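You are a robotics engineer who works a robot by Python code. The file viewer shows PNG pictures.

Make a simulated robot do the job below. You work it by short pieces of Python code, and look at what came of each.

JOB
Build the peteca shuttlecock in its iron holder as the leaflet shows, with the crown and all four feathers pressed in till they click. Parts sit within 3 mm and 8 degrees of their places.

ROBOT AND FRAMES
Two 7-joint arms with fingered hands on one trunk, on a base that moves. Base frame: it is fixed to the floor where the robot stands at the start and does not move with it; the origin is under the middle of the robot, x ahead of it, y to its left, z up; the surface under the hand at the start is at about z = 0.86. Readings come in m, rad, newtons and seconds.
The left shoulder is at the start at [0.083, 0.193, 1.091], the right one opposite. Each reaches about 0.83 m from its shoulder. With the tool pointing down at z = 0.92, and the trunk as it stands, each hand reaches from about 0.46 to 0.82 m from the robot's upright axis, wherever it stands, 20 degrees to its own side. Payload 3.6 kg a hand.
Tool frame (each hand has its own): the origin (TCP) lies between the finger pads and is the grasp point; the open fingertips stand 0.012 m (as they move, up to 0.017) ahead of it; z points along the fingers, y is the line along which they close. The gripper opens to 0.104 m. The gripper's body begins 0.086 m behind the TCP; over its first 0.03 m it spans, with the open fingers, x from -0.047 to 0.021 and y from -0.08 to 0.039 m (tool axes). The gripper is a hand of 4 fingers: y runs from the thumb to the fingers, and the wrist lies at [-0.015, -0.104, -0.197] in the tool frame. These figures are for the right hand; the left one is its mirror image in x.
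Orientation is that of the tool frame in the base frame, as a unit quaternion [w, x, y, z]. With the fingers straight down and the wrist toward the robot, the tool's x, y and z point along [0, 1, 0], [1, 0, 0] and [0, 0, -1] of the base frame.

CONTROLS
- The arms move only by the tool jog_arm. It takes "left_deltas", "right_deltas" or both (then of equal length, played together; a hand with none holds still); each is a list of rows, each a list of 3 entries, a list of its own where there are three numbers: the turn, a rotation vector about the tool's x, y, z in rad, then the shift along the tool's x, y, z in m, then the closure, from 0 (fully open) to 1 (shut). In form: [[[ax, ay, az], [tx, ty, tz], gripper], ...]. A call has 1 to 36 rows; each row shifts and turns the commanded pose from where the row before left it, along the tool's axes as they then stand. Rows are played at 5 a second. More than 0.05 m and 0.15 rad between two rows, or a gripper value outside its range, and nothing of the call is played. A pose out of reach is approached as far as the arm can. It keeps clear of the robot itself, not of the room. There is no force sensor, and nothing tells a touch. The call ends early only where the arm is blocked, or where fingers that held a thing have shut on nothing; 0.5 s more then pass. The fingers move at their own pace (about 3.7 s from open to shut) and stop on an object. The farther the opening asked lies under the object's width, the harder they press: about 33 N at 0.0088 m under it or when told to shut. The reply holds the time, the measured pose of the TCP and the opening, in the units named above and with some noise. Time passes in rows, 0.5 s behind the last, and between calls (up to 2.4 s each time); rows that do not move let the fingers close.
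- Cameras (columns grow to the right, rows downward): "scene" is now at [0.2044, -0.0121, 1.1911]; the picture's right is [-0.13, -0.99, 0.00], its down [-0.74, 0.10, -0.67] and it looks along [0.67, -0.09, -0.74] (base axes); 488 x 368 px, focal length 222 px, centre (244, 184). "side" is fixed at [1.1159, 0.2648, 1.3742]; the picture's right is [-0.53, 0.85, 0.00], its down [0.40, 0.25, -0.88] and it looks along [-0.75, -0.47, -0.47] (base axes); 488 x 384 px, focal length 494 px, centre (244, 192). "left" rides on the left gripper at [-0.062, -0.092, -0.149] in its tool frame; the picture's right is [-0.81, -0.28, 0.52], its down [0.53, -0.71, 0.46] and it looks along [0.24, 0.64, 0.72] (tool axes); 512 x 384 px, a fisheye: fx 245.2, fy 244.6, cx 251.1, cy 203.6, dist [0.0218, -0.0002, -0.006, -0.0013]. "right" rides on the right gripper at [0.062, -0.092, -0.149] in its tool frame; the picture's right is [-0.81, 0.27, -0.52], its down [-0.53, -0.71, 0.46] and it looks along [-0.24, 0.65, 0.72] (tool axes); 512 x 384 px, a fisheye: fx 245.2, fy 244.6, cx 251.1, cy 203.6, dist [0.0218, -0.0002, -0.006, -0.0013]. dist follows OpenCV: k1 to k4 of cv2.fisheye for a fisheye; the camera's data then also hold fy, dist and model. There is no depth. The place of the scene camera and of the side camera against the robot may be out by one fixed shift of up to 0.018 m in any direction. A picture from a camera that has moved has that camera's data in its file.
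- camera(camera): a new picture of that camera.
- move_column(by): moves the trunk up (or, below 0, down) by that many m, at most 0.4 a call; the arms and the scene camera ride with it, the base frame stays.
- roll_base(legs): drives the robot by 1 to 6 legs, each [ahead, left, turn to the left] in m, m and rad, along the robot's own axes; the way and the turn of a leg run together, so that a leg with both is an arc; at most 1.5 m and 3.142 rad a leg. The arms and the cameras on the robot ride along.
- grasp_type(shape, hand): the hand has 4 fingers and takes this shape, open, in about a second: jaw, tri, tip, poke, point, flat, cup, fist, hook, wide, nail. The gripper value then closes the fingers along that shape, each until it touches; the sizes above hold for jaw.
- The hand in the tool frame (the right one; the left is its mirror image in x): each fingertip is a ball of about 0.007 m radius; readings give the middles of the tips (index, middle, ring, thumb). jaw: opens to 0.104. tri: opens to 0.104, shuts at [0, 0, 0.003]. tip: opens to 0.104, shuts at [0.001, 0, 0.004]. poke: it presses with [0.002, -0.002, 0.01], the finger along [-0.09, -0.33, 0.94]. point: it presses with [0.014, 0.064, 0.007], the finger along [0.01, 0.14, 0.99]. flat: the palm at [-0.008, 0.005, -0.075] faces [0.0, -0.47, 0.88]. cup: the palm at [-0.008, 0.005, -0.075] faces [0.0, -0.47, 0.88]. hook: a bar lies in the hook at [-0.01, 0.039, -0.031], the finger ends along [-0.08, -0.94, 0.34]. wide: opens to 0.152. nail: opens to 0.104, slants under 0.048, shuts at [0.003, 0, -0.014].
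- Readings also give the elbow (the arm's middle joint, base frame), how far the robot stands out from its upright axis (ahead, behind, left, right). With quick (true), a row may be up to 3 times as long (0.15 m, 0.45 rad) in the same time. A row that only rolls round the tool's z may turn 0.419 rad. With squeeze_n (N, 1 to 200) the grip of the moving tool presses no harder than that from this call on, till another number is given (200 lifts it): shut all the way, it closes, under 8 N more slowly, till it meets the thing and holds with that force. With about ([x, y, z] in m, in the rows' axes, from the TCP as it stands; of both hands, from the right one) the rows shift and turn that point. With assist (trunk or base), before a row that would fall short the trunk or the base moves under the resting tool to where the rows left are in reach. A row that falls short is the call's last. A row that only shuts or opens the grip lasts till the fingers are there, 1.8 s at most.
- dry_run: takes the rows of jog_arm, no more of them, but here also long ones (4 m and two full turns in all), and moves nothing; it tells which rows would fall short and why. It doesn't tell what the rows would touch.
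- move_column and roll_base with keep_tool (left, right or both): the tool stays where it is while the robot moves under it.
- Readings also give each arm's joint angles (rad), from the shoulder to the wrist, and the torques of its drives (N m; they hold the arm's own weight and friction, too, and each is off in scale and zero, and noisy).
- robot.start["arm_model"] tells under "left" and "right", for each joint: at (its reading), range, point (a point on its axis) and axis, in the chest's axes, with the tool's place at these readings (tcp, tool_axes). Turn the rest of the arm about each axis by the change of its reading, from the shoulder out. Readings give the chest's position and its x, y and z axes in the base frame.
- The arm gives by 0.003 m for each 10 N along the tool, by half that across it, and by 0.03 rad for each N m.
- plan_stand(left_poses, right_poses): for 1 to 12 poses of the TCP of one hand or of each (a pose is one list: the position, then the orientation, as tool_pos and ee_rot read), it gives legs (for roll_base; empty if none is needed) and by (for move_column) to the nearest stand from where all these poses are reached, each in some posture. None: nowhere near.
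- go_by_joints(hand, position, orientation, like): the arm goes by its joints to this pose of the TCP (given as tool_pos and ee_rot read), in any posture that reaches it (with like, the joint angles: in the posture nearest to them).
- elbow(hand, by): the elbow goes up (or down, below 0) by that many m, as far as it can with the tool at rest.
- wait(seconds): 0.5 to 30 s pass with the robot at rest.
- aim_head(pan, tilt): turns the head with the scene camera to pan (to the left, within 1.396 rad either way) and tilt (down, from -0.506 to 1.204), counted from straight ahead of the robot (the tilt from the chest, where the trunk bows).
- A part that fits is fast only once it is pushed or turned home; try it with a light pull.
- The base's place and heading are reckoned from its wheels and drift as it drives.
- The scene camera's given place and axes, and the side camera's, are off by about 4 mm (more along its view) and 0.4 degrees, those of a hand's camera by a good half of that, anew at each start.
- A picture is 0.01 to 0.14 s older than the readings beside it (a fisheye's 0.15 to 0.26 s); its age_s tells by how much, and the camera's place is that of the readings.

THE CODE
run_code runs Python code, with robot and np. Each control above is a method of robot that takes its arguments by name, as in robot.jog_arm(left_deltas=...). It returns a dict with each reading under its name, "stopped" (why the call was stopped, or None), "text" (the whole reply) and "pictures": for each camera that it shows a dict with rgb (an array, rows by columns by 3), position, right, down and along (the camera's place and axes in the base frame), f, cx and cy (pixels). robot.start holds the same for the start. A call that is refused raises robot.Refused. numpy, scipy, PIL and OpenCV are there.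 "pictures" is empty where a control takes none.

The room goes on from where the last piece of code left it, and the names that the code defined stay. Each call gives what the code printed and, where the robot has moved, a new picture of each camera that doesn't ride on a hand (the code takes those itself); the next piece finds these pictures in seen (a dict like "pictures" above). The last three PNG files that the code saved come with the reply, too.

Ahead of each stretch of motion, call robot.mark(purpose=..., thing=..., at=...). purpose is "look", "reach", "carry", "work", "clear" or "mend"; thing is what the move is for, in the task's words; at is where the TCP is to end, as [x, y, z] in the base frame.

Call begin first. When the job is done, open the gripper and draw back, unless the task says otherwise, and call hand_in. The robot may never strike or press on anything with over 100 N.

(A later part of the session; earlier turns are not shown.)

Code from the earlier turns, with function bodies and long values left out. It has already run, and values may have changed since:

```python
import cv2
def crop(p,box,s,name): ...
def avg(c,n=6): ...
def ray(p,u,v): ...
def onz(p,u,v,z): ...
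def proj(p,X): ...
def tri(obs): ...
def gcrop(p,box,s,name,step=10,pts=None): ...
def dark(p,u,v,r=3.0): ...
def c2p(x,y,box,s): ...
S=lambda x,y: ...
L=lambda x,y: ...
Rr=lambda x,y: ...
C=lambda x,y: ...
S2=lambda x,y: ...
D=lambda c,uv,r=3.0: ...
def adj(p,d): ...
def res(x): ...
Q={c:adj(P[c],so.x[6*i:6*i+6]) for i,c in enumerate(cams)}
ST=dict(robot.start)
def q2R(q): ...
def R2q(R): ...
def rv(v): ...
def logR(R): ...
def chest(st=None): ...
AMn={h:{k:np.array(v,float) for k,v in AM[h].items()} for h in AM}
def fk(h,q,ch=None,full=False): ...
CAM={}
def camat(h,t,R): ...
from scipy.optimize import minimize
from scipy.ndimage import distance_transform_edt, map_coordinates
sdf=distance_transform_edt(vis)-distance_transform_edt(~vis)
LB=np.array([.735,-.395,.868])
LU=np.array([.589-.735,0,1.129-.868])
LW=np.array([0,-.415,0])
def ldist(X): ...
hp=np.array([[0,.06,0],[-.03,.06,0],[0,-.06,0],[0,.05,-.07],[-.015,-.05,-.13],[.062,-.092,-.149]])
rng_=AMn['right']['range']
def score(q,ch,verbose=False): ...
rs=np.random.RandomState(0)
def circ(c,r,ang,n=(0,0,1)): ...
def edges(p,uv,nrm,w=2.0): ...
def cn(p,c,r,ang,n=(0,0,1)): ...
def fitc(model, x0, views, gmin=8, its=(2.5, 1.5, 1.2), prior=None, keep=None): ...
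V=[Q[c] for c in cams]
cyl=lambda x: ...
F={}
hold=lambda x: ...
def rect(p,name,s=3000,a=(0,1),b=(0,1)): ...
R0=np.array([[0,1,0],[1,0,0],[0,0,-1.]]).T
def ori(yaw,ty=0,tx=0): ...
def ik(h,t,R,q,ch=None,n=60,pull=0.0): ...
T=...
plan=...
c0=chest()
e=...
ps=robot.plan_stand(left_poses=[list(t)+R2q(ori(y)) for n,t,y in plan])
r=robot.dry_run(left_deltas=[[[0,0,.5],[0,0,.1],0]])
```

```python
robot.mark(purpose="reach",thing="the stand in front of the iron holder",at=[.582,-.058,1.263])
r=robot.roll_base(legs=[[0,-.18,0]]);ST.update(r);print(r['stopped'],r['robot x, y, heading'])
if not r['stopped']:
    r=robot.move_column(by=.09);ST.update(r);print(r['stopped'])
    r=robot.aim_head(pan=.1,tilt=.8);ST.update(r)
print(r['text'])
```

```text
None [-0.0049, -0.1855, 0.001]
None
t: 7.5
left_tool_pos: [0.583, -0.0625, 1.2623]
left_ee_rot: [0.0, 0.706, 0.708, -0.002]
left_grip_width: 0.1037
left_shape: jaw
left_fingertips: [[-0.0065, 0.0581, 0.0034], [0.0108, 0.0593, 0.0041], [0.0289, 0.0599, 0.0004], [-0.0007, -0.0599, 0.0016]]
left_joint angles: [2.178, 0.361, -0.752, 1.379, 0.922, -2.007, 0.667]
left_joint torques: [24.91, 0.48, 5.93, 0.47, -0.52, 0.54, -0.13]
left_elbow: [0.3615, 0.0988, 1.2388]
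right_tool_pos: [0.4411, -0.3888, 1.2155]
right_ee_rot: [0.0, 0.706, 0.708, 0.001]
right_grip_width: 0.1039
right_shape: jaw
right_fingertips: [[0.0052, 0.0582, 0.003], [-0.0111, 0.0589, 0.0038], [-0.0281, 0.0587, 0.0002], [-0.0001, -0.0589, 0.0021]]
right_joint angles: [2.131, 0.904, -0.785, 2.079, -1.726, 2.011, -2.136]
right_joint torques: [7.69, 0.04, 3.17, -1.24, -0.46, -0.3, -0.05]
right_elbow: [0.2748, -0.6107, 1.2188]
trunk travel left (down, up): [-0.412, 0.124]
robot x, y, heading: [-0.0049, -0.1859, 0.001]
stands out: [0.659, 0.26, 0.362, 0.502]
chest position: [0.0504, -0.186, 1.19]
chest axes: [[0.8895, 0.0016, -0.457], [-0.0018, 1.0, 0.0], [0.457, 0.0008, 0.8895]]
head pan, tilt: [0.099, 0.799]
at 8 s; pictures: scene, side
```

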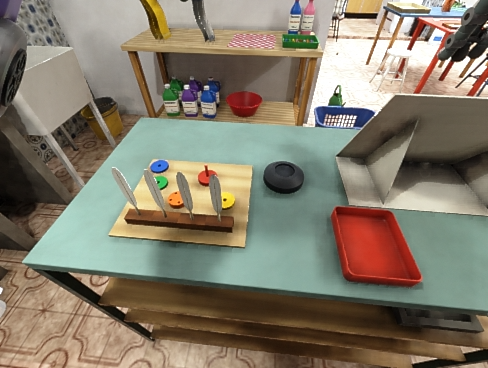

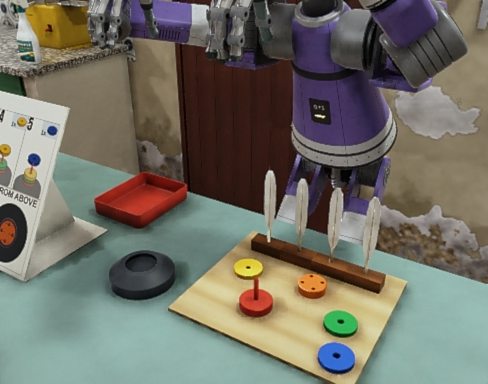

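```python
SH={}
def snap(tag,cs=('side','scene','left','right'),n=5):
    SH[tag]={}
    for c in cs:
        ims=[]
        for i in range(n):
            r=robot.camera(camera=c);p=r['pictures'][c];ims.append(p['rgb'].astype(np.float32))
        p=dict(p);p['frgb']=np.mean(ims,0);p['rgb']=np.clip(p['frgb']+.5,0,255).astype(np.uint8);p['cam']=c
        SH[tag][c]=p
    SH[tag]['st']={k:v for k,v in ST.items() if k!='pictures'}
    return SH[tag]
s=snap('s1')
print(robot.camera(camera='left')['text'])
q0=np.array(ST['right_joint angles']);ch=chest();out=[]
for i in range(14):
    o=minimize(score,np.clip(np.array([2.3,.4,-1.3,.4,-2.3,1.7,-1.7])+rs.randn(7)*.6,rng_[:,0]+.15,rng_[:,1]-.15),args=(ch,),bounds=list(zip(np.maximum(rng_[:,0]+.15,[-9,-9,-9,.5,-9,-9,-9]),rng_[:,1]-.15)),method='L-BFGS-B');out.append((o.fun,o.x))
out.sort(key=lambda a:a[0])
for f,q in out[:10]: print(round(f,2),end=' ');score(q,ch,True)
crop(s['left'],(0,0,512,384),2.5,'a.png');crop(s['right'],(0,0,512,384),2.5,'b.png')
```

```text
taken
-1.2 [ 2.06  0.42 -0.66  0.5  -2.31  1.6  -1.33] tcp [ 0.7361 -0.489   1.1074] cam [ 0.7221 -0.5361  1.287 ] dens 0.81 1.96 vis -17.0 cl 0.04 rot [ 0.9733  0.2493 -1.633 ]
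-1.06 [ 2.1   0.4  -0.83  0.5  -2.5   1.6  -1.2 ] tcp [ 0.7376 -0.5395  1.1075] cam [ 0.7246 -0.5313  1.2931] dens 0.81 1.93 vis -48.0 cl 0.04 rot [ 0.7745 -0.0606 -1.7914]
-0.93 [ 2.27  0.51 -0.9   0.5  -2.3   1.76 -1.79] tcp [ 0.6766 -0.5535  1.1806] cam [ 0.6826 -0.5409  1.3663] dens 0.64 1.41 vis -4.0 cl 0.041 rot [ 0.587   0.1734 -1.3605]
-0.87 [ 2.25  0.33 -2.15  0.5  -2.55  1.47 -2.08] tcp [ 0.6931 -0.6709  1.1724] cam [ 0.7195 -0.4869  1.1621] dens 0.73 2.6 vis -52.0 cl 0.035 rot [-0.9814 -0.3329 -0.9857]
-0.81 [ 2.46  0.49 -1.67  0.5  -2.01  1.56 -2.53] tcp [ 0.6621 -0.6052  1.2013] cam [ 0.6575 -0.4814  1.3403] dens 0.51 1.31 vis 1.0 cl 0.05 rot [-0.1548  0.0921 -0.7559]
-0.73 [ 2.29  0.57 -1.17  0.5  -2.02  1.35 -2.84] tcp [ 0.7086 -0.5828  1.1722] cam [ 0.6394 -0.5077  1.3279] dens 0.48 1.27 vis -12.0 cl 0.047 rot [ 0.1129 -0.0183 -0.3772]
-0.71 [ 2.27  0.48 -1.07  0.5  -2.15  1.44 -2.84] tcp [ 0.708  -0.5386  1.1717] cam [ 0.6461 -0.4619  1.3297] dens 0.45 1.25 vis -4.0 cl 0.047 rot [ 0.0715  0.0462 -0.3356]
-0.71 [ 2.31  0.51 -1.27  0.5  -1.97  1.39 -2.82] tcp [ 0.7086 -0.5445  1.1715] cam [ 0.6456 -0.4683  1.3293] dens 0.46 1.26 vis -4.0 cl 0.048 rot [ 0.0795  0.0367 -0.3424]
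-0.17 [ 2.02  0.12 -0.26  1.3   0.1   1.32 -1.77] tcp [ 0.3157 -0.3552  1.5899] cam [ 0.4974 -0.3651  1.5504] dens 0.18 0.34 vis 1.0 cl 0.161 rot [1.456  1.9205 1.3865]
-0.01 [ 2.69  0.89 -2.31  0.5  -2.66  1.86 -1.9 ] tcp [ 0.347  -0.9242  1.2967] cam [ 0.5096 -0.8423  1.3358] dens 0.07 0.2 vis 1.0 cl 0.194 rot [-0.8988 -0.2455 -2.1218]
at 8 s; pictures: a.png, b.png
```

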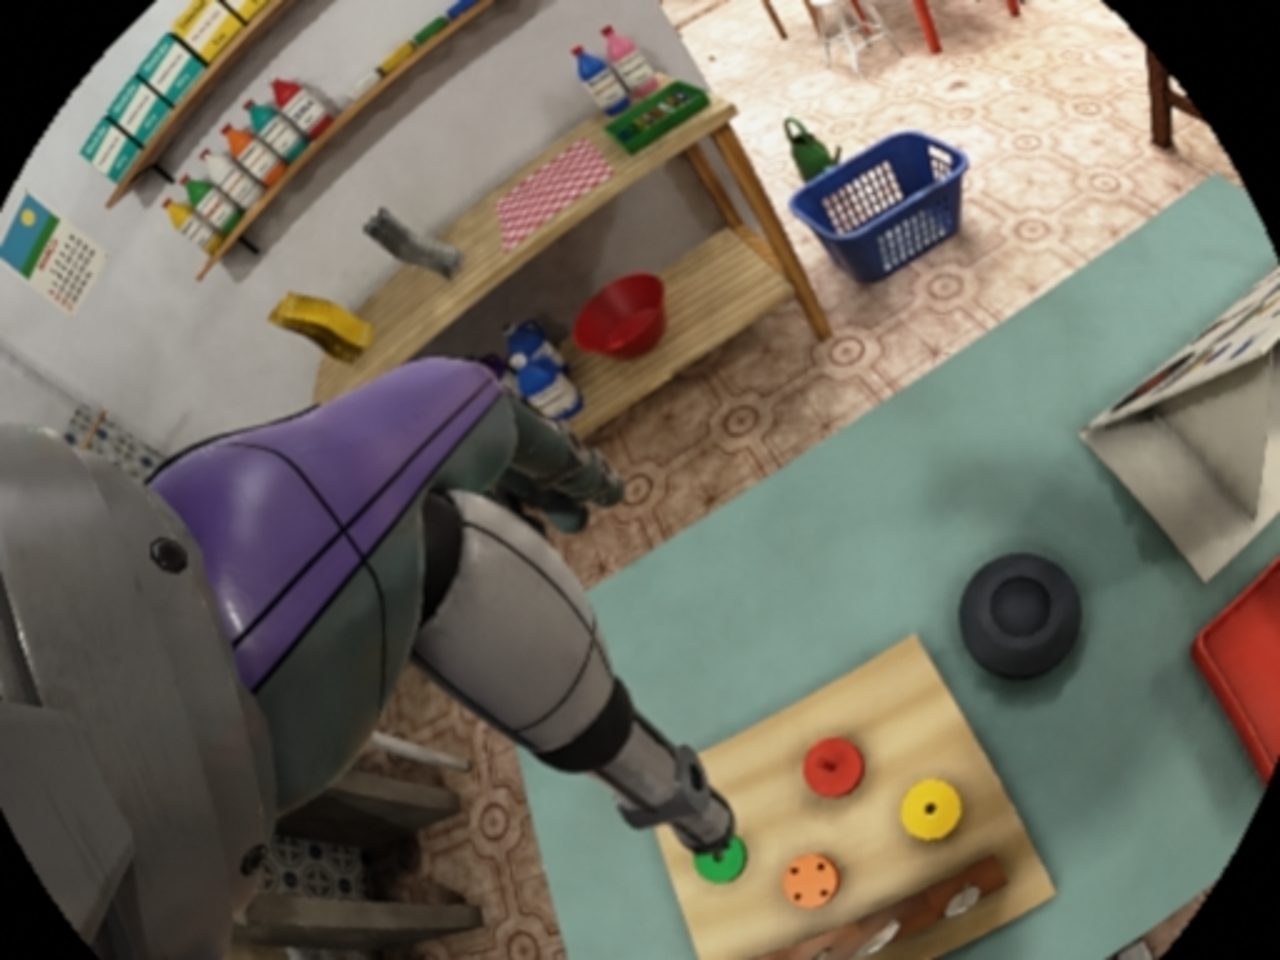

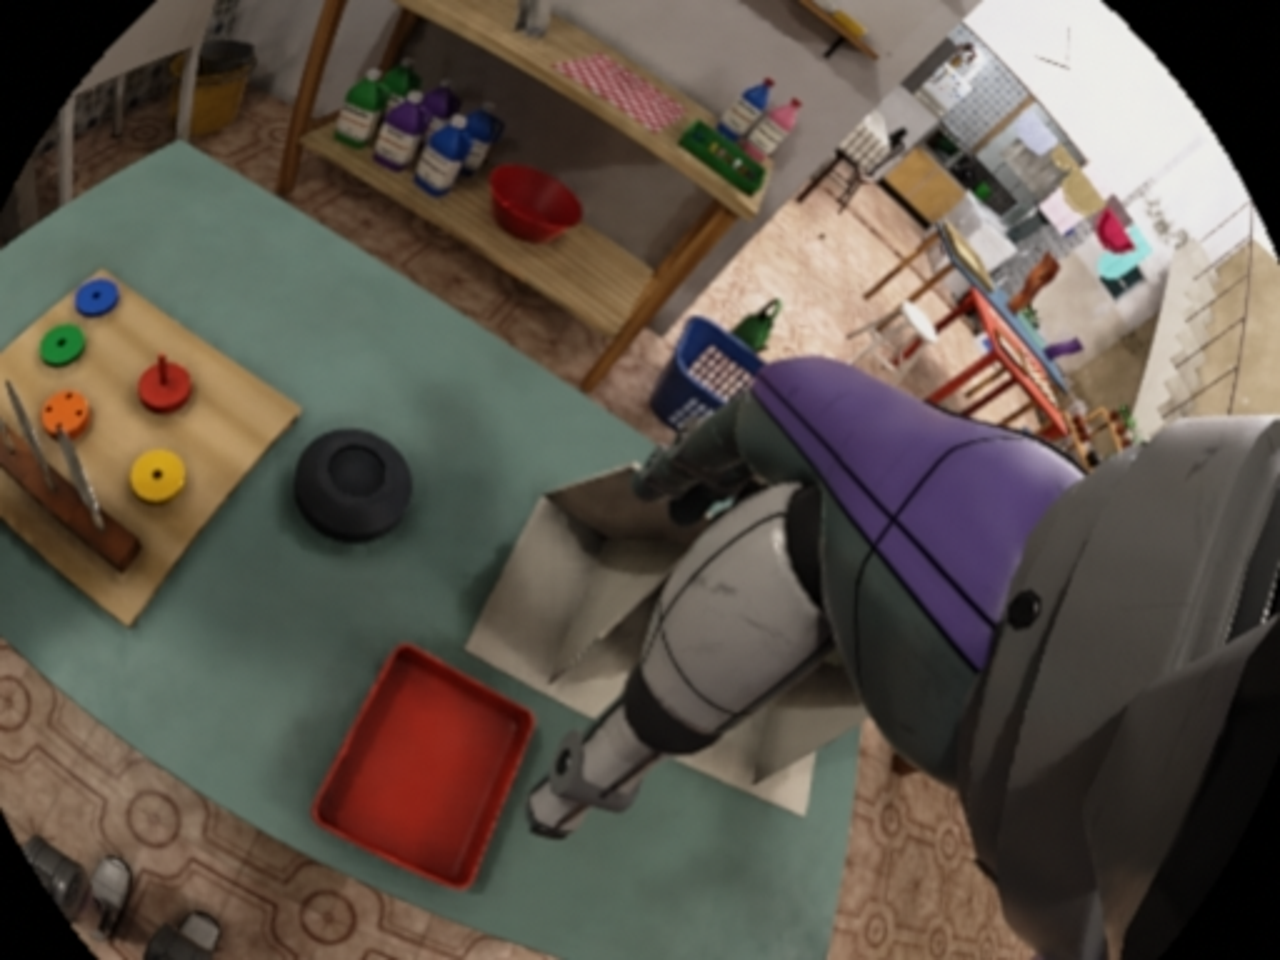

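```python
from scipy.ndimage import gaussian_filter1d
def meas(h): return np.array(ST[h+'_tool_pos'],float),q2R(ST[h+'_ee_rot'])
CMD={h:[*meas(h),0.0] for h in('left','right')}
def path(h,wps,v=.035,w=.13,blend=.6,ease=True,start=None):
    # wps: (pos,R,grip[,v]) ; returns list of (pos,R,grip)
    t0,Ra,g0=start or CMD[h];Rb=Ra.copy();dense=[np.r_[t0,R2q(np.eye(3)),g0]];k=20
    for wp in wps:
        t1=np.array(wp[0],float);R1=Ra if wp[1] is None else wp[1];g1=g0 if wp[2] is None else wp[2];vv=wp[3] if len(wp)>3 else v
        dr=logR(Ra.T@R1);n=max(np.linalg.norm(t1-t0)/vv,np.linalg.norm(dr)/w,abs(g1-g0)/.06,.5);m=int(np.ceil(n*k))
        for a in np.arange(1,m+1)/m:
            q=np.array(R2q(Rb.T@Ra@rv(dr*a)));q*=np.sign(q@dense[-1][3:7])
            dense.append(np.r_[t0+(t1-t0)*a,q,g0+(g1-g0)*a])
        t0,Ra,g0=t1,R1,g1
    D_=np.array(dense);pad=int(2.5*blend*k)
    if blend>0:
        D_=np.r_[np.repeat(D_[:1],pad,0),D_,np.repeat(D_[-1:],pad,0)];D_=gaussian_filter1d(D_,blend*k,axis=0,mode='nearest',truncate=2.5)
        D_=D_[pad//3:len(D_)-pad//3];D_[-1]=dense[-1]
    n=int(np.ceil((len(D_)-1)/k));idx=np.round(np.linspace(0,len(D_)-1,n+1)).astype(int)[1:]
    return [(D_[i,:3],Rb@q2R(D_[i,3:7]),float(np.clip(D_[i,7],0,1))) for i in idx]
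def rows(h,ps):
    t,R,_=CMD[h];o=[]
    for t1,R1,g in ps:
        o.append([logR(R.T@R1).tolist(),(R.T@(t1-t)).tolist(),g]);t,R=t1,R1
    return o
LOG=[]
def report(h):
    t,R=meas(h);print(h,'t',ST['t'],'pos',t,'err mm',np.round((t-CMD[h][0])*1000,1),'rot err deg',np.round(np.degrees(logR(R@CMD[h][1].T)),2),'w',ST[h+'_grip_width'],'elbow',ST[h+'_elbow'],'\n   q',ST[h+'_joint angles'],'tau',ST[h+'_joint torques'],'\n   tips',ST[h+'_fingertips'])
def play(left=None,right=None,quiet=False,**kw):
    n=max(len(left or []),len(right or []));a={};pp={}
    for h,ps in(('left',left),('right',right)):
        if ps: pp[h]=ps+[ps[-1]]*(n-len(ps));a[h+'_deltas']=rows(h,pp[h])
    r=robot.jog_arm(**a,**kw);ST.update(r)
    for h in pp:
        CMD[h]=list(pp[h][-1])
        if not quiet or r['stopped']: report(h)
    LOG.append(({h:list(CMD[h]) for h in CMD},{k:v for k,v in r.items() if k!='pictures'}))
    if r['stopped']: print('STOPPED',r['stopped']); raise RuntimeError(r['text'])
    return r
def simq(h,ps,pull=0):
    q=ST[h+'_joint angles'];o=[]
    for t,R,g in ps:
        q,e,pts=ik(h,t,R,q,n=25,pull=pull);o.append((q,e,pts))
    return o
lp=np.array([LB+a*LU+b*LW for a in(.05,.5,.97) for b in(.2,.6,.97)])
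o=minimize(score,out[0][1],args=(ch,),bounds=list(zip(np.maximum(rng_[:,0]+.15,[-9,-9,-9,.55,-9,-9,-9]),rng_[:,1]-.15)),method='L-BFGS-B');score(o.x,ch,True)
tL,RL=fk('right',o.x);tL=tL+[0,0,.01]
Rc=CMD['right'][1];Rm=Rc@rv(logR(Rc.T@RL)*.6)
ps=path('right',[([.69,-.47,1.215],Rm,0),(tL,RL,0)])
for (t,R,g),(q,e,pts) in zip(ps,simq('right',ps)):
    print(t,np.round(q,2),round(e,3),round(ldist(hp@R.T+t).min(),3),round(ldist(np.linspace(pts[4],pts[5],8)).min(),3))
print(robot.dry_run(right_deltas=rows('right',ps))['text'])
```

```text
[ 2.05  0.51 -0.64  0.55 -2.28  1.59 -1.34] tcp [ 0.7292 -0.5312  1.1199] cam [ 0.705  -0.5821  1.2974] dens 0.83 1.91 vis -6.0 cl 0.04 rot [ 1.0405  0.2202 -1.6477]
[ 0.4468 -0.3907  1.2155] [ 2.12  0.9  -0.79  2.06 -1.74  2.   -2.13] 0.0 0.119 0.319
[ 0.4661 -0.3969  1.2154] [ 2.11  0.9  -0.8   1.99 -1.78  1.99 -2.11] 0.0 0.106 0.311
[ 0.4917 -0.4053  1.2154] [ 2.1   0.88 -0.82  1.89 -1.83  1.96 -2.08] 0.0 0.092 0.3
[ 0.5177 -0.4138  1.2153] [ 2.1   0.86 -0.83  1.79 -1.88  1.94 -2.04] 0.0 0.08 0.289
[ 0.5437 -0.4223  1.2153] [ 2.1   0.83 -0.85  1.68 -1.92  1.92 -2.01] 0.0 0.073 0.278
[ 0.5697 -0.4307  1.2152] [ 2.11  0.8  -0.86  1.56 -1.96  1.89 -1.97] 0.0 0.072 0.267
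[ 0.5956 -0.4392  1.2152] [ 2.12  0.76 -0.87  1.43 -2.    1.87 -1.93] 0.0 0.076 0.255
[ 0.6216 -0.4477  1.2151] [ 2.13  0.71 -0.88  1.28 -2.04  1.83 -1.9 ] 0.0 0.084 0.245
[ 0.649  -0.4566  1.2151] [ 2.16  0.65 -0.88  1.11 -2.08  1.8  -1.88] 0.0 0.097 0.236
[ 0.6739 -0.4652  1.2143] [ 2.2   0.58 -0.89  0.92 -2.11  1.75 -1.86] 0.0 0.111 0.23
[ 0.6908 -0.4741  1.2082] [ 2.21  0.53 -0.89  0.77 -2.14  1.71 -1.82] 0.0 0.115 0.224
[ 0.6987 -0.4836  1.196 ] [ 2.2   0.53 -0.88  0.73 -2.14  1.69 -1.74] 0.0 0.109 0.214
[ 0.7049 -0.4933  1.1826] [ 2.17  0.54 -0.86  0.7  -2.14  1.67 -1.65] 0.0 0.101 0.204
[ 0.711  -0.5029  1.1693] [ 2.15  0.54 -0.85  0.67 -2.14  1.65 -1.56] 0.0 0.093 0.194
[ 0.7172 -0.5125  1.1559] [ 2.13  0.54 -0.83  0.62 -2.14  1.62 -1.48] 0.0 0.086 0.183
[ 0.7233 -0.5219  1.1427] [ 2.12  0.53 -0.82  0.57 -2.14  1.59 -1.4 ] 0.0 0.08 0.172
[ 0.7278 -0.5291  1.1328] [ 2.11  0.52 -0.81  0.52 -2.15  1.57 -1.34] 0.0 0.076 0.165
[ 0.7292 -0.5312  1.1299] [ 2.11  0.52 -0.81  0.51 -2.15  1.56 -1.33] 0.0 0.074 0.162
every row is in reach
right fingertips at the last pose, as now bent (base frame): [[0.735, -0.572, 1.088], [0.721, -0.566, 1.081], [0.705, -0.563, 1.077], [0.729, -0.489, 1.171]]
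at 8 s; pictures: scene, side
```

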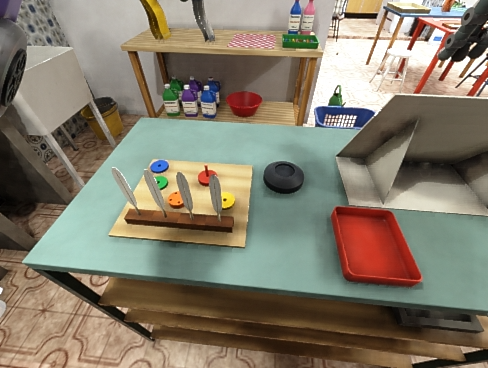

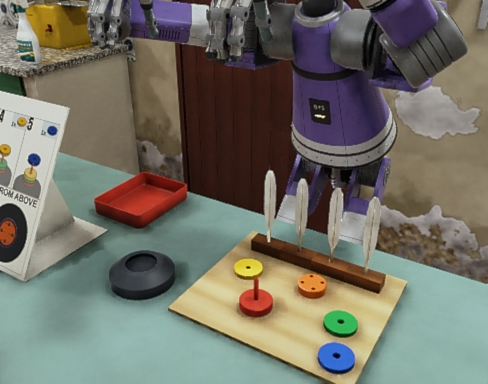

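```python
robot.mark(purpose="look",thing="the leaflet",at=tL.tolist())
play(right=ps)
s=snap('s2',n=10)
crop(s['right'],(0,0,512,384),2.5,'a.png');rect(s['right'],'b.png',3500,a=(-.05,1.05),b=(-.05,1.05))
```

```text
right t 11.6 pos [ 0.7288 -0.5303  1.1286] err mm [-0.4  0.9 -1.3] rot err deg [-0.31 -0.08 -0.09] w 0.1039 elbow [0.3396, -0.526, 1.2264] 
   q [2.169, 0.569, -1.098, 0.538, -1.892, 1.504, -1.281] tau [13.14, -0.86, 1.92, 3.75, -0.02, -0.33, -0.14] 
   tips [[0.0052, 0.0582, 0.003], [-0.0111, 0.0589, 0.0038], [-0.0281, 0.0587, 0.0002], [-0.0001, -0.0589, 0.0021]]
at 12 s; pictures: scene, side, a.png, b.png
```

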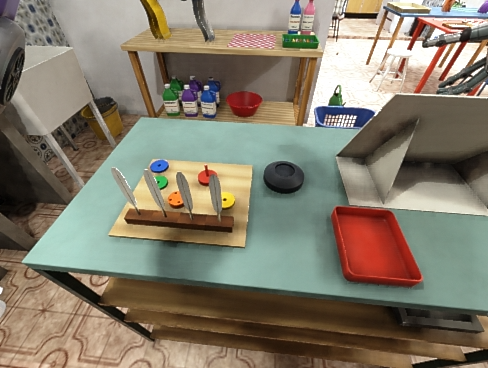

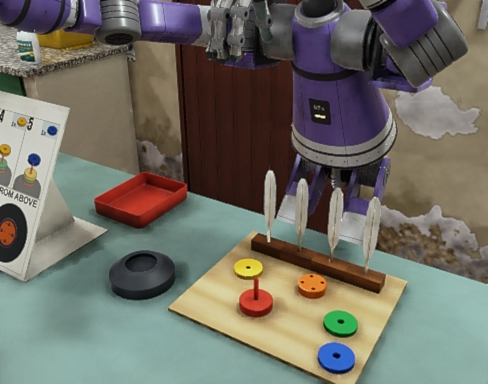

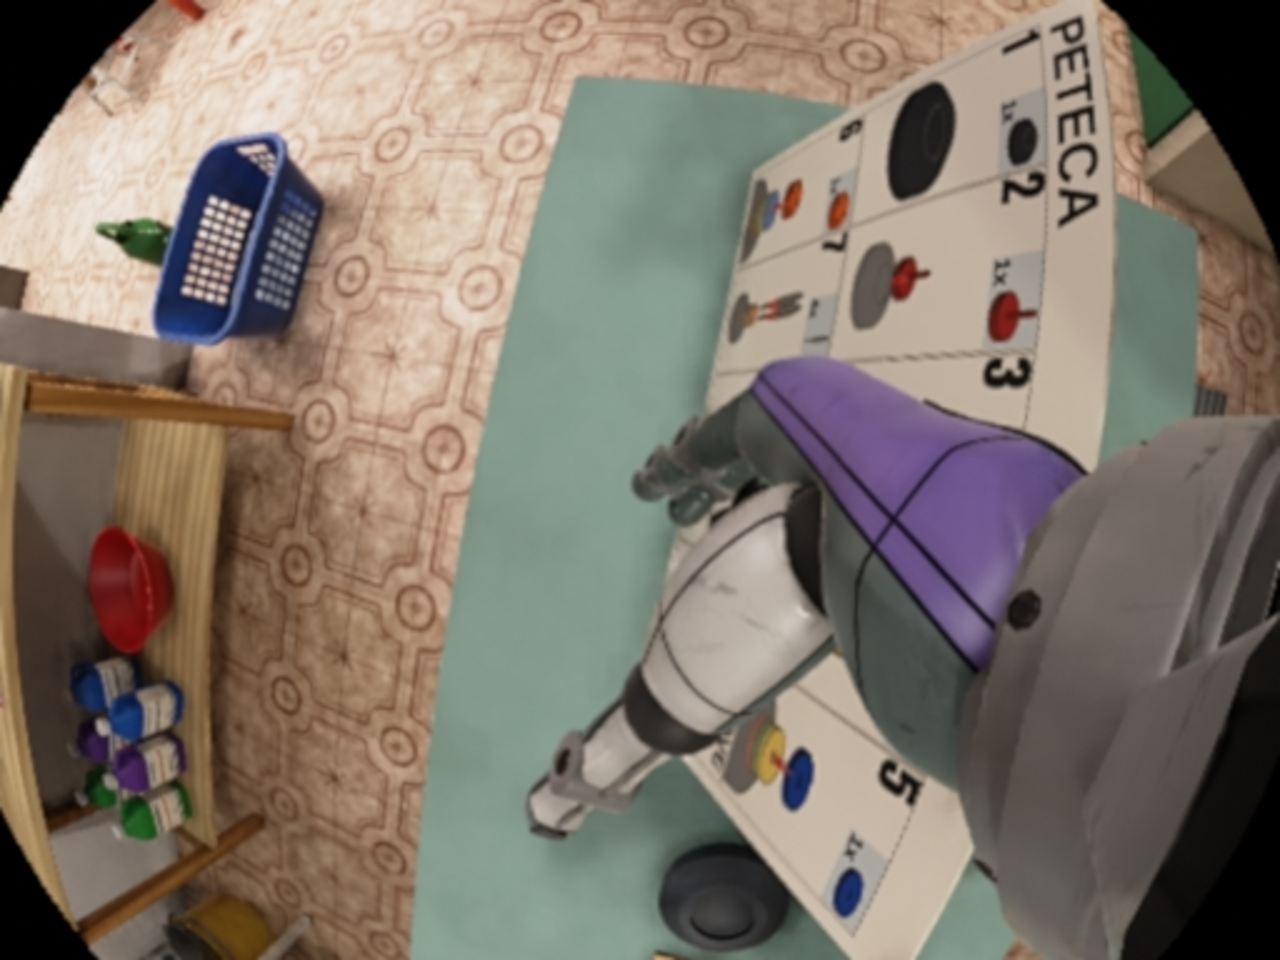

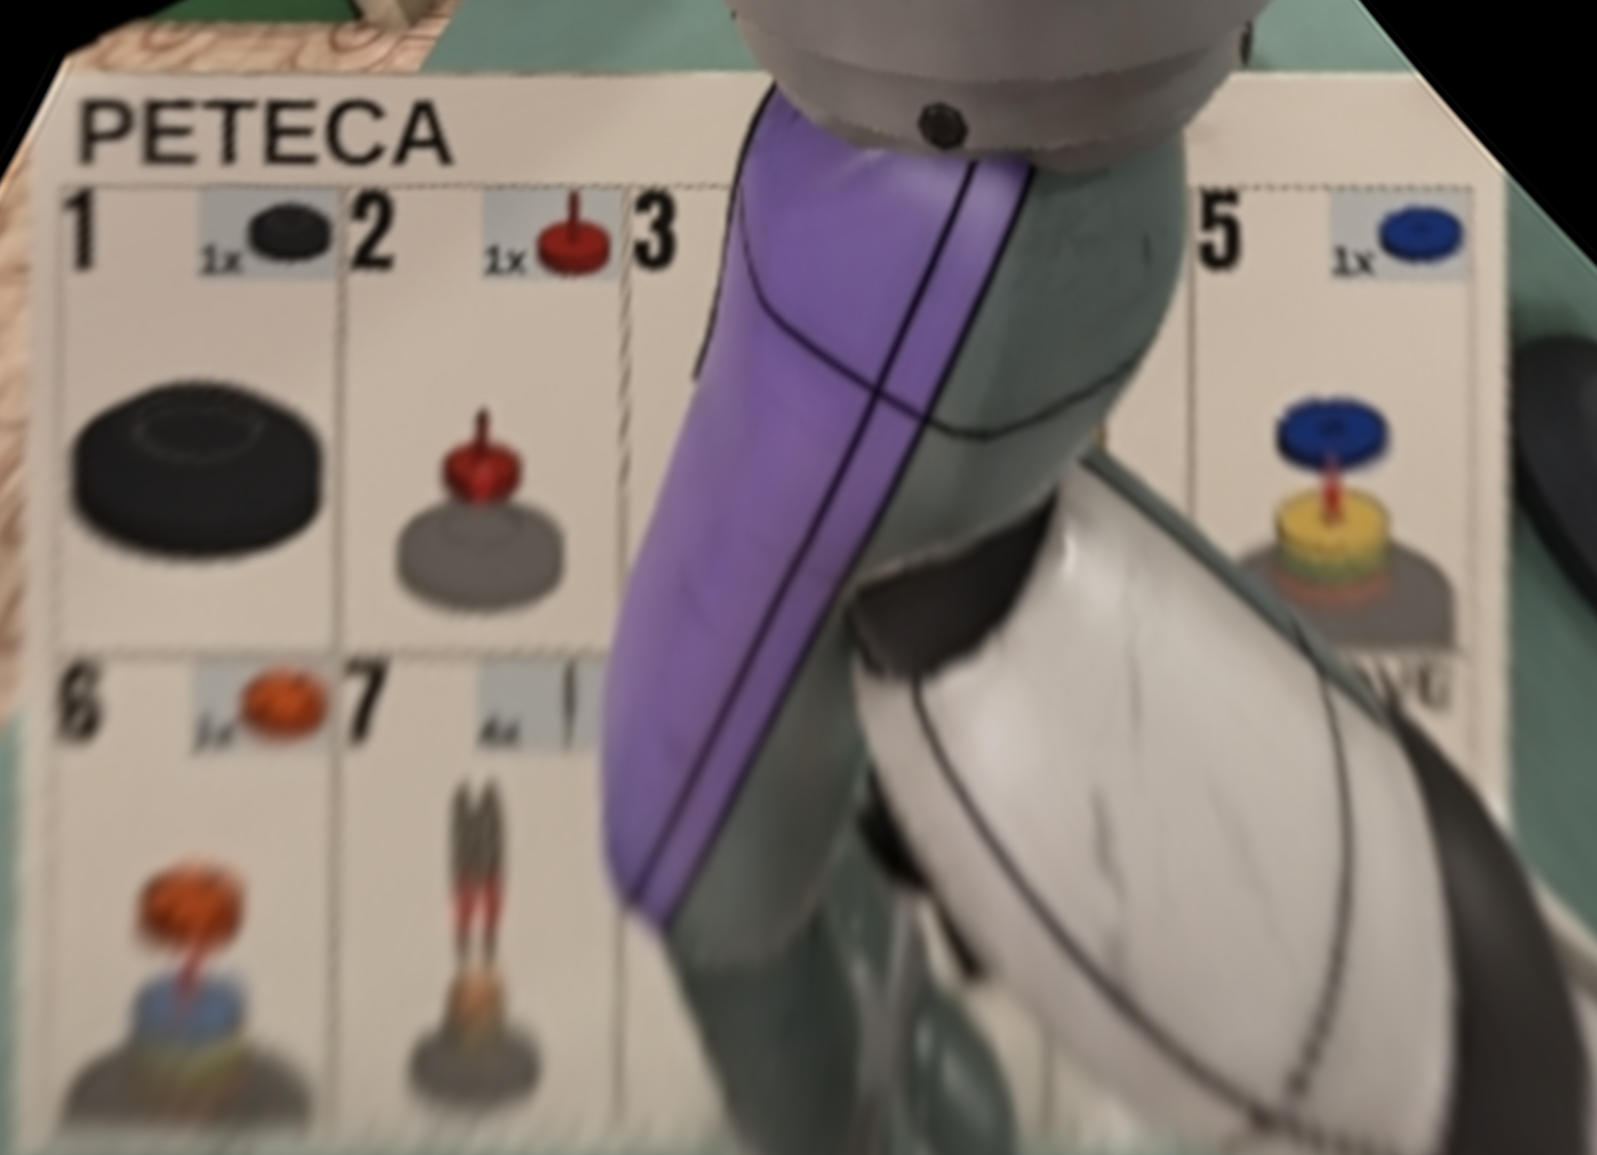

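```python
crop(SH['s2']['right'],(285,40,355,145),10,'a.png')
tP=np.array([.525,-.395,.978]);RP=ori(0,0,-25);print(RP)
Rm2=RL@rv(logR(RL.T@R0)*.5)
pa=path('right',[([.685,-.53,1.20],Rm2,0)])
pb=path('right',[([.46,-.43,1.21],ori(0,0,-5),0),([.465,-.405,1.06],ori(0,0,-22),0),(tP,RP,0)],start=pa[-1])
for (t,R,g),(q,e,pts) in zip(pa+pb,simq('right',pa+pb)):
    c=camat('right',t,R);uv=proj(c,np.array([LB+a*LU+b*LW for a in(.1,.4,.7) for b in(.3,.5)]));sv=map_coordinates(sdf,[uv[:,1]+400,uv[:,0]+400],order=1,mode='nearest')
    print(t,np.round(q,2),round(e,3),round(ldist(hp@R.T+t).min(),3),round(ldist(np.linspace(pts[4],pts[5],8)).min(),3),sv.round())
print(len(pa),robot.dry_run(right_deltas=rows('right',pa+pb))['text'])
```

```text
[[ 0.      0.9063  0.4226]
 [ 1.      0.      0.    ]
 [ 0.      0.4226 -0.9063]]
[ 0.728  -0.5311  1.1318] [ 2.19  0.55 -1.1   0.49 -1.89  1.5  -1.33] 0.0 0.075 0.17 [ -9. -18. -32. -41.  -5. -35.]
[ 0.7238 -0.531   1.1384] [ 2.2   0.56 -1.11  0.51 -1.9   1.51 -1.41] 0.0 0.078 0.176 [ -8. -24. -29. -47.   6. -46.]
[ 0.7184 -0.5309  1.1471] [ 2.21  0.57 -1.12  0.53 -1.9   1.52 -1.52] 0.0 0.083 0.185 [ -5. -22. -27. -45.  13. -51.]
[ 0.7128 -0.5307  1.1559] [ 2.23  0.58 -1.13  0.55 -1.91  1.53 -1.63] 0.0 0.088 0.194 [ -1. -17. -25. -42.  13. -36.]
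[ 0.7069 -0.5306  1.1652] [ 2.25  0.58 -1.14  0.57 -1.91  1.54 -1.74] 0.0 0.095 0.203 [  3. -15. -22. -40.  11. -21.]
[ 0.7014 -0.5304  1.174 ] [ 2.27  0.59 -1.15  0.59 -1.91  1.55 -1.85] 0.0 0.101 0.211 [  5. -14. -18. -35.   8.  -7.]
[ 0.6958 -0.5303  1.1828] [ 2.29  0.6  -1.15  0.61 -1.92  1.55 -1.96] 0.0 0.108 0.22 [  8. -11. -14. -31.   6.   1.]
[ 0.6903 -0.5301  1.1915] [ 2.3   0.6  -1.16  0.62 -1.92  1.56 -2.07] 0.0 0.105 0.228 [ 11.  -9.  -9. -28.   3.   3.]
[ 0.6862 -0.53    1.1981] [ 2.32  0.61 -1.17  0.64 -1.92  1.56 -2.15] 0.0 0.104 0.235 [ 14.  -6.  -5. -26.  -1.   5.]
[ 0.685 -0.53   1.2  ] [ 2.32  0.61 -1.17  0.64 -1.92  1.56 -2.17] 0.0 0.104 0.236 [ 15.  -5.  -4. -25.  -2.   4.]
[ 0.6782 -0.527   1.2003] [ 2.31  0.65 -1.16  0.74 -1.91  1.58 -2.15] 0.0 0.1 0.238 [ 18.  -3.   1. -23.  -7.   1.]
[ 0.6554 -0.5168  1.2013] [ 2.28  0.75 -1.16  0.99 -1.9   1.61 -2.11] 0.0 0.088 0.245 [ 26.   2.  11. -17. -12.  -9.]
[ 0.6262 -0.5039  1.2026] [ 2.26  0.85 -1.15  1.23 -1.88  1.64 -2.1 ] 0.0 0.084 0.258 [ 34.   5.  21. -12.   2. -19.]
[ 0.5968 -0.4908  1.2039] [ 2.25  0.92 -1.14  1.42 -1.86  1.66 -2.12] 0.0 0.076 0.273 [ 39.   8.  28.  -9.  12. -27.]
[ 0.5674 -0.4777  1.2052] [ 2.25  0.98 -1.12  1.59 -1.84  1.67 -2.14] 0.0 0.07 0.289 [ 42.   8.  32.  -8.  18. -30.]
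[ 0.5379 -0.4646  1.2065] [ 2.25  1.04 -1.11  1.74 -1.81  1.69 -2.16] 0.0 0.072 0.307 [ 42.   7.  32.  -8.  18. -30.]
[ 0.5085 -0.4516  1.2078] [ 2.27  1.08 -1.09  1.88 -1.78  1.7  -2.2 ] 0.0 0.082 0.326 [ 39.   6.  29. -10.  14. -32.]
[ 0.4802 -0.4388  1.2078] [ 2.28  1.11 -1.07  2.01 -1.75  1.72 -2.22] 0.0 0.096 0.344 [ 35.   3.  24. -13.   8. -29.]
[ 0.4638 -0.4291  1.1956] [ 2.26  1.16 -1.07  2.13 -1.75  1.68 -2.22] 0.0 0.098 0.351 [ 31.  -0.  18. -17.  -0. -24.]
[ 0.4615 -0.4225  1.1651] [ 2.19  1.22 -1.09  2.26 -1.85  1.58 -2.16] 0.0 0.083 0.339 [ 26.  -6.  11. -24. -10. -18.]
[ 0.4626 -0.4168  1.1307] [ 2.1   1.28 -1.13  2.38 -2.    1.48 -2.07] 0.0 0.07 0.323 [ 21. -12.   4. -26. -20. -12.]
[ 0.4639 -0.411   1.0962] [ 2.    1.33 -1.19  2.48 -2.19  1.38 -1.97] 0.0 0.069 0.31 [ 15. -19.  -4. -21. -31. -13.]
[ 0.4689 -0.4058  1.0631] [ 1.9   1.33 -1.27  2.51 -2.41  1.31 -1.89] 0.005 0.078 0.296 [  9. -26. -13. -16. -43. -24.]
[ 0.4845 -0.4018  1.0337] [ 1.81  1.31 -1.33  2.5  -2.6   1.27 -1.82] 0.0 0.078 0.281 [  1. -20. -24.  -9. -47. -36.]
[ 0.5045 -0.3984  1.006 ] [ 1.74  1.26 -1.38  2.43 -2.74  1.22 -1.78] 0.0 0.074 0.261 [ -8. -13. -36.  -9. -53. -51.]
[ 0.5203 -0.3958  0.9845] [ 1.69  1.22 -1.41  2.36 -2.83  1.18 -1.75] 0.0 0.071 0.246 [-16.  -7. -36. -17. -48. -63.]
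[ 0.525 -0.395  0.978] [ 1.68  1.2  -1.42  2.34 -2.86  1.17 -1.74] 0.0 0.07 0.243 [-19.  -6. -35. -20. -45. -61.]
10 right hand would fall short: row 23 (row 23: joint 4 at its end (1 is at the shoulder); short by 0.011 m and 0.017 rad; another posture of the arm reaches the last pose; with assist the robot looks for a place from which the rows are in reach)
right fingertips at the last pose, as now bent (base frame): [[0.578, -0.389, 0.999], [0.579, -0.406, 0.999], [0.577, -0.423, 1.003], [0.471, -0.395, 0.951]]
at 12 s; pictures: scene, side, a.png
```

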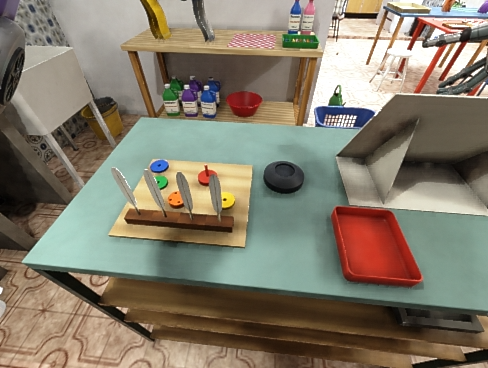

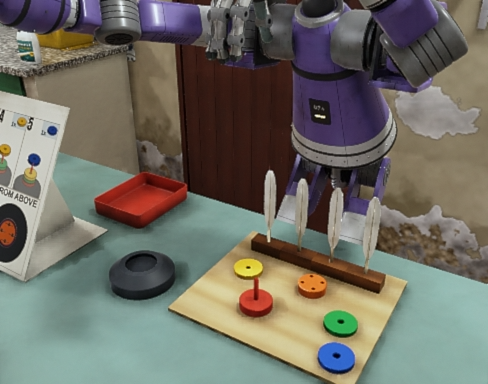

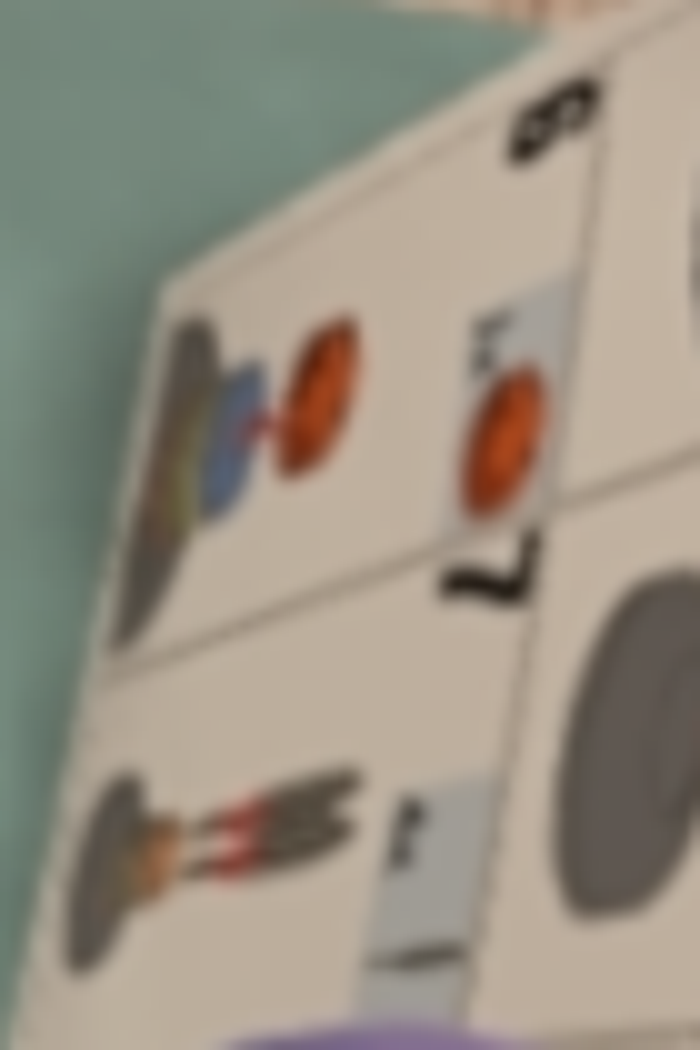

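```python
tP=np.array([.515,-.39,.968]);RP=ori(5,0,-8)
Rm2=RL@rv(logR(RL.T@R0)*.55)
pa=path('right',[([.675,-.465,1.205],Rm2,0)])
pb=path('right',[([.47,-.41,1.21],ori(0,0,0),0),([.48,-.395,1.07],ori(3,0,-3),0),(tP,RP,0)],start=pa[-1])
for (t,R,g),(q,e,pts) in zip(pa+pb,simq('right',pa+pb)):
    c=camat('right',t,R);uv=proj(c,np.array([LB+a*LU+b*LW for a in(.1,.4,.7) for b in(.3,.5)]));sv=map_coordinates(sdf,[uv[:,1]+400,uv[:,0]+400],order=1,mode='nearest')
    print(t,np.round(q,2),round(e,3),round(ldist(hp@R.T+t).min(),3),sv.round())
print(len(pa),robot.dry_run(right_deltas=rows('right',pa+pb))['text'])
FE={i:np.array([.450,y,1.034]) for i,y in zip((1,2,3,4),(-.089,-.029,.030,.090))}
def fdist(X):
    X=np.atleast_2d(X);o=[9]
    for f in FE.values():
        d=np.abs(X-f);d[:,1]=np.clip(d[:,1]-.012,0,None);d[:,2]=np.clip(X[:,2]-f[2],0,None);o.append(np.linalg.norm(d,axis=1).min())
    return min(o)
hpl=np.array([[x,y,z] for x in(-.024,.047) for y,z in[(-.068,0),(.074,0),(-.08,-.1),(.05,-.1)]]+[[0,-.11,-.15]])
def chk(ps,every=2):
    o=simq('left',ps)
    for i,((t,R,g),(q,e,pts)) in enumerate(zip(ps,o)):
        if i%every==0 or i==len(ps)-1:
            print(i,t,round(g,2),np.round(q,2),round(e,3),'feath: hand %.3f cam %.3f arm %.3f'%(fdist(hpl@R.T+t),fdist(R@CAM['left']['position']+t),fdist(np.linspace(pts[3],pts[5],12))),'leaf %.3f'%ldist(hpl@R.T+t).min())
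    print(len(ps),robot.dry_run(left_deltas=rows('left',ps))['text'].split('\n')[0])
pl=path('left',[([.593,-.032,1.02],ori(-90),.25),([.593,-.032,.96],None,.3)])
chk(pl)
```

```text
[ 0.7278 -0.5295  1.1318] [ 2.18  0.55 -1.1   0.5  -1.89  1.51 -1.32] 0.0 0.075 [ -9. -18. -32. -40.  -5. -33.]
[ 0.7235 -0.5243  1.1377] [ 2.19  0.57 -1.11  0.56 -1.89  1.52 -1.37] 0.0 0.078 [ -8. -22. -32. -44.   1. -39.]
[ 0.7174 -0.5168  1.1462] [ 2.19  0.59 -1.12  0.63 -1.9   1.54 -1.44] 0.0 0.082 [ -6. -27. -32. -50.   7. -47.]
[ 0.7112 -0.5092  1.1548] [ 2.2   0.6  -1.13  0.68 -1.9   1.55 -1.52] 0.0 0.086 [ -4. -26. -28. -48.   5. -55.]
[ 0.705  -0.5017  1.1634] [ 2.22  0.61 -1.14  0.73 -1.91  1.56 -1.6 ] 0.0 0.091 [ -2. -23. -25. -47.   3. -46.]
[ 0.6992 -0.4945  1.1715] [ 2.23  0.62 -1.15  0.77 -1.91  1.58 -1.68] 0.0 0.097 [ -0. -22. -22. -44.   2. -37.]
[ 0.693  -0.4869  1.1801] [ 2.25  0.62 -1.15  0.82 -1.91  1.59 -1.77] 0.0 0.103 [  2. -23. -19. -37.   1. -28.]
[ 0.6867 -0.4793  1.1887] [ 2.26  0.63 -1.16  0.85 -1.91  1.6  -1.86] 0.0 0.102 [  4. -24. -18. -30.  -1. -18.]
[ 0.6807 -0.4719  1.1972] [ 2.28  0.63 -1.17  0.89 -1.91  1.6  -1.94] 0.0 0.1 [  4. -24. -16. -24.  -2.  -8.]
[ 0.6764 -0.4667  1.2031] [ 2.29  0.63 -1.17  0.91 -1.91  1.61 -2.  ] 0.0 0.1 [  4. -24. -16. -20.  -3.   0.]
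[ 0.675 -0.465  1.205] [ 2.29  0.63 -1.18  0.92 -1.91  1.61 -2.02] 0.0 0.1 [  4. -24. -16. -19.  -3.   3.]
[ 0.668  -0.4631  1.2052] [ 2.29  0.65 -1.17  0.98 -1.91  1.62 -2.02] 0.0 0.096 [  7. -22. -13. -21.  -6.   4.]
[ 0.6446 -0.4568  1.2057] [ 2.28  0.72 -1.17  1.15 -1.89  1.65 -2.03] 0.0 0.089 [ 14. -18.  -4. -26. -19.  -1.]
[ 0.6147 -0.4488  1.2065] [ 2.27  0.8  -1.16  1.33 -1.87  1.68 -2.05] 0.0 0.087 [ 21. -13.   6. -31. -16.  -8.]
[ 0.5846 -0.4407  1.2072] [ 2.27  0.86 -1.15  1.49 -1.84  1.71 -2.08] 0.0 0.075 [ 25. -10.  12. -28.  -7. -14.]
[ 0.5544 -0.4326  1.2079] [ 2.27  0.91 -1.14  1.64 -1.81  1.73 -2.12] 0.0 0.071 [ 26.  -8.  14. -26.  -5. -18.]
[ 0.5243 -0.4246  1.2087] [ 2.28  0.95 -1.12  1.77 -1.77  1.75 -2.16] 0.0 0.075 [ 25.  -8.  13. -25.  -5. -20.]
[ 0.4948 -0.4166  1.2087] [ 2.3   0.99 -1.1   1.89 -1.73  1.77 -2.2 ] 0.0 0.086 [ 23.  -9.  10. -26.  -8. -20.]
[ 0.4752 -0.4099  1.1979] [ 2.28  1.03 -1.1   2.   -1.71  1.76 -2.22] 0.0 0.088 [ 18. -12.   4. -30. -15. -16.]
[ 0.4729 -0.4058  1.1701] [ 2.23  1.07 -1.11  2.08 -1.75  1.7  -2.2 ] 0.0 0.07 [ 11. -20.  -5. -28. -26. -10.]
[ 0.4753 -0.402   1.1357] [ 2.15  1.11 -1.14  2.15 -1.81  1.62 -2.17] 0.0 0.054 [  3. -29. -15. -22. -40. -16.]
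[ 0.4779 -0.3984  1.1011] [ 2.07  1.14 -1.18  2.21 -1.9   1.54 -2.15] 0.0 0.056 [ -7. -31. -27. -17. -42. -30.]
[ 0.4828 -0.3952  1.067 ] [ 2.    1.16 -1.22  2.25 -1.99  1.45 -2.12] 0.0 0.061 [-17. -25. -40. -20. -48. -45.]
[ 0.4925 -0.3932  1.0338] [ 1.92  1.17 -1.27  2.26 -2.11  1.36 -2.1 ] 0.0 0.057 [-26. -18. -44. -29. -53. -59.]
[ 0.5036 -0.3916  1.0012] [ 1.84  1.16 -1.31  2.24 -2.24  1.27 -2.08] 0.0 0.064 [-36. -16. -45. -39. -43. -60.]
[ 0.5124 -0.3904  0.9756] [ 1.78  1.16 -1.35  2.22 -2.34  1.2  -2.06] 0.0 0.07 [-43. -20. -50. -49. -32. -54.]
[ 0.515 -0.39   0.968] [ 1.76  1.15 -1.35  2.21 -2.36  1.18 -2.05] 0.0 0.072 [-42. -22. -53. -52. -27. -53.]
11 every row is in reach
right fingertips at the last pose, as now bent (base frame): [[0.571, -0.379, 0.972], [0.573, -0.396, 0.971], [0.574, -0.413, 0.975], [0.456, -0.395, 0.957]]
0 [ 0.5832 -0.0619  1.2577] 0.0 [ 2.17  0.37 -0.75  1.39  0.94 -1.99  0.64] 0.0 feath: hand 0.233 cam 0.375 arm 0.221 leaf 0.340
2 [ 0.5846 -0.0575  1.2224] 0.04 [ 2.05  0.44 -0.7   1.47  1.03 -1.89  0.47] 0.0 feath: hand 0.199 cam 0.339 arm 0.194 leaf 0.316
4 [ 0.5863 -0.0526  1.1835] 0.08 [ 1.94  0.5  -0.66  1.49  1.14 -1.79  0.23] 0.0 feath: hand 0.163 cam 0.300 arm 0.174 leaf 0.295
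6 [ 0.5879 -0.0476  1.1436] 0.12 [ 1.84  0.53 -0.63  1.47  1.25 -1.71 -0.05] 0.0 feath: hand 0.131 cam 0.260 arm 0.161 leaf 0.281
8 [ 0.5895 -0.0425  1.1038] 0.16 [ 1.77  0.53 -0.62  1.39  1.36 -1.68 -0.36] 0.0 feath: hand 0.110 cam 0.222 arm 0.146 leaf 0.277
10 [ 0.5912 -0.0375  1.0639] 0.2 [ 1.73  0.51 -0.63  1.26  1.45 -1.7  -0.69] 0.0 feath: hand 0.103 cam 0.187 arm 0.129 leaf 0.282
12 [ 0.5927 -0.0329  1.0231] 0.25 [ 1.71  0.47 -0.66  1.11  1.5  -1.74 -1.  ] 0.0 feath: hand 0.115 cam 0.158 arm 0.110 leaf 0.290
14 [ 0.593 -0.032  0.968] 0.29 [ 1.62  0.47 -0.67  1.08  1.49 -1.69 -1.12] 0.0 feath: hand 0.119 cam 0.117 arm 0.080 leaf 0.291
15 [ 0.593 -0.032  0.96 ] 0.3 [ 1.61  0.47 -0.68  1.08  1.48 -1.67 -1.13] 0.0 feath: hand 0.119 cam 0.112 arm 0.075 leaf 0.291
16 every row is in reach
at 12 s; pictures: scene, side
```

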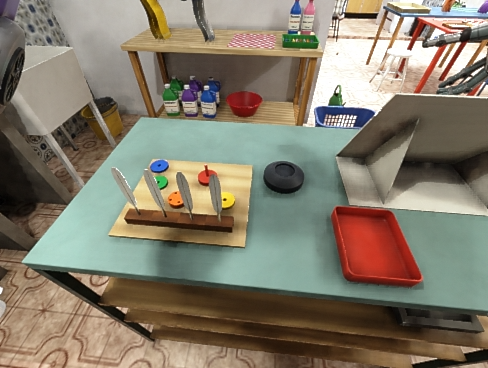

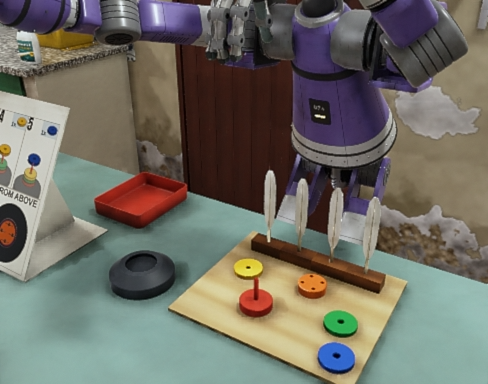

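```python
Rm2=RL@rv(logR(RL.T@R0)*.62)
pa=path('right',[([.675,-.52,1.198],RL@rv(logR(RL.T@R0)*.5),0),([.635,-.505,1.205],Rm2,0)])
pb=path('right',[([.465,-.42,1.21],ori(0,0,0),0),([.475,-.395,1.07],ori(3,0,-3),0),(tP,RP,0)],start=pa[-1])
print(min(ldist(hp@R.T+t).min() for t,R,g in pa+pb),robot.dry_run(right_deltas=rows('right',pa+pb))['text'])
robot.mark(purpose="clear",thing="the leaflet",at=tP.tolist())
play(right=pa)
s=snap('s3',('right',),n=8);rect(s['right'],'a.png',3000,a=(-.05,1.05),b=(-.05,1.05))
robot.mark(purpose="reach",thing="the red base",at=[.593,-.032,.88])
r=robot.grasp_type(shape='tri',hand='left');ST.update(r)
pl=path('left',[([.593,-.032,1.03],ori(-90),.25)])
play(left=pl,right=pb)
s=snap('s4')
crop(s['left'],(0,0,512,384),2.5,'b.png');crop(s['right'],(0,0,512,384),2.5,'c.png')
```

```text
0.05799906766424192 every row is in reach
right fingertips at the last pose, as now bent (base frame): [[0.571, -0.379, 0.973], [0.574, -0.396, 0.972], [0.575, -0.413, 0.976], [0.456, -0.395, 0.957]]
right t 14.4 pos [ 0.6333 -0.5058  1.2044] err mm [-1.7 -0.8 -0.6] rot err deg [-0.06 -0.34 -0.3 ] w 0.1039 elbow [0.2913, -0.5855, 1.2396] 
   q [2.274, 0.813, -1.159, 1.141, -1.873, 1.641, -2.124] tau [11.26, -1.58, 3.74, 1.92, -0.1, -0.36, -0.1] 
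   tips [[0.0052, 0.0582, 0.003], [-0.0111, 0.0589, 0.0038], [-0.0281, 0.0587, 0.0002], [-0.0001, -0.0589, 0.0021]]
left t 18.8 pos [ 0.5939 -0.0322  1.0293] err mm [ 0.9 -0.2 -0.7] rot err deg [-0.11 -0.23 -0.  ] w 0.0738 elbow [0.3453, 0.1387, 1.124] 
   q [1.766, 0.494, -0.75, 1.07, 1.588, -1.724, -1.056] tau [26.34, 2.61, 6.23, 2.89, 0.72, 0.33, -0.08] 
   tips [[-0.0097, 0.0421, 0.0052], [0.0085, 0.0413, 0.0047], [0.0244, -0.0068, -0.0568], [-0.0003, -0.0368, 0.0042]]
right t 18.8 pos [ 0.5151 -0.3884  0.9663] err mm [ 0.1  1.6 -1.7] rot err deg [-0.25 -0.05 -0.22] w 0.104 elbow [0.217, -0.651, 1.1395] 
   q [1.759, 1.147, -1.354, 2.217, -2.375, 1.189, -2.046] tau [7.15, 2.93, 4.71, 2.27, -0.59, -0.32, -0.03] 
   tips [[0.0052, 0.0582, 0.003], [-0.0111, 0.0589, 0.0038], [-0.0281, 0.0587, 0.0002], [-0.0001, -0.0589, 0.0021]]
at 19 s; pictures: scene, side, a.png, b.png, c.png
```

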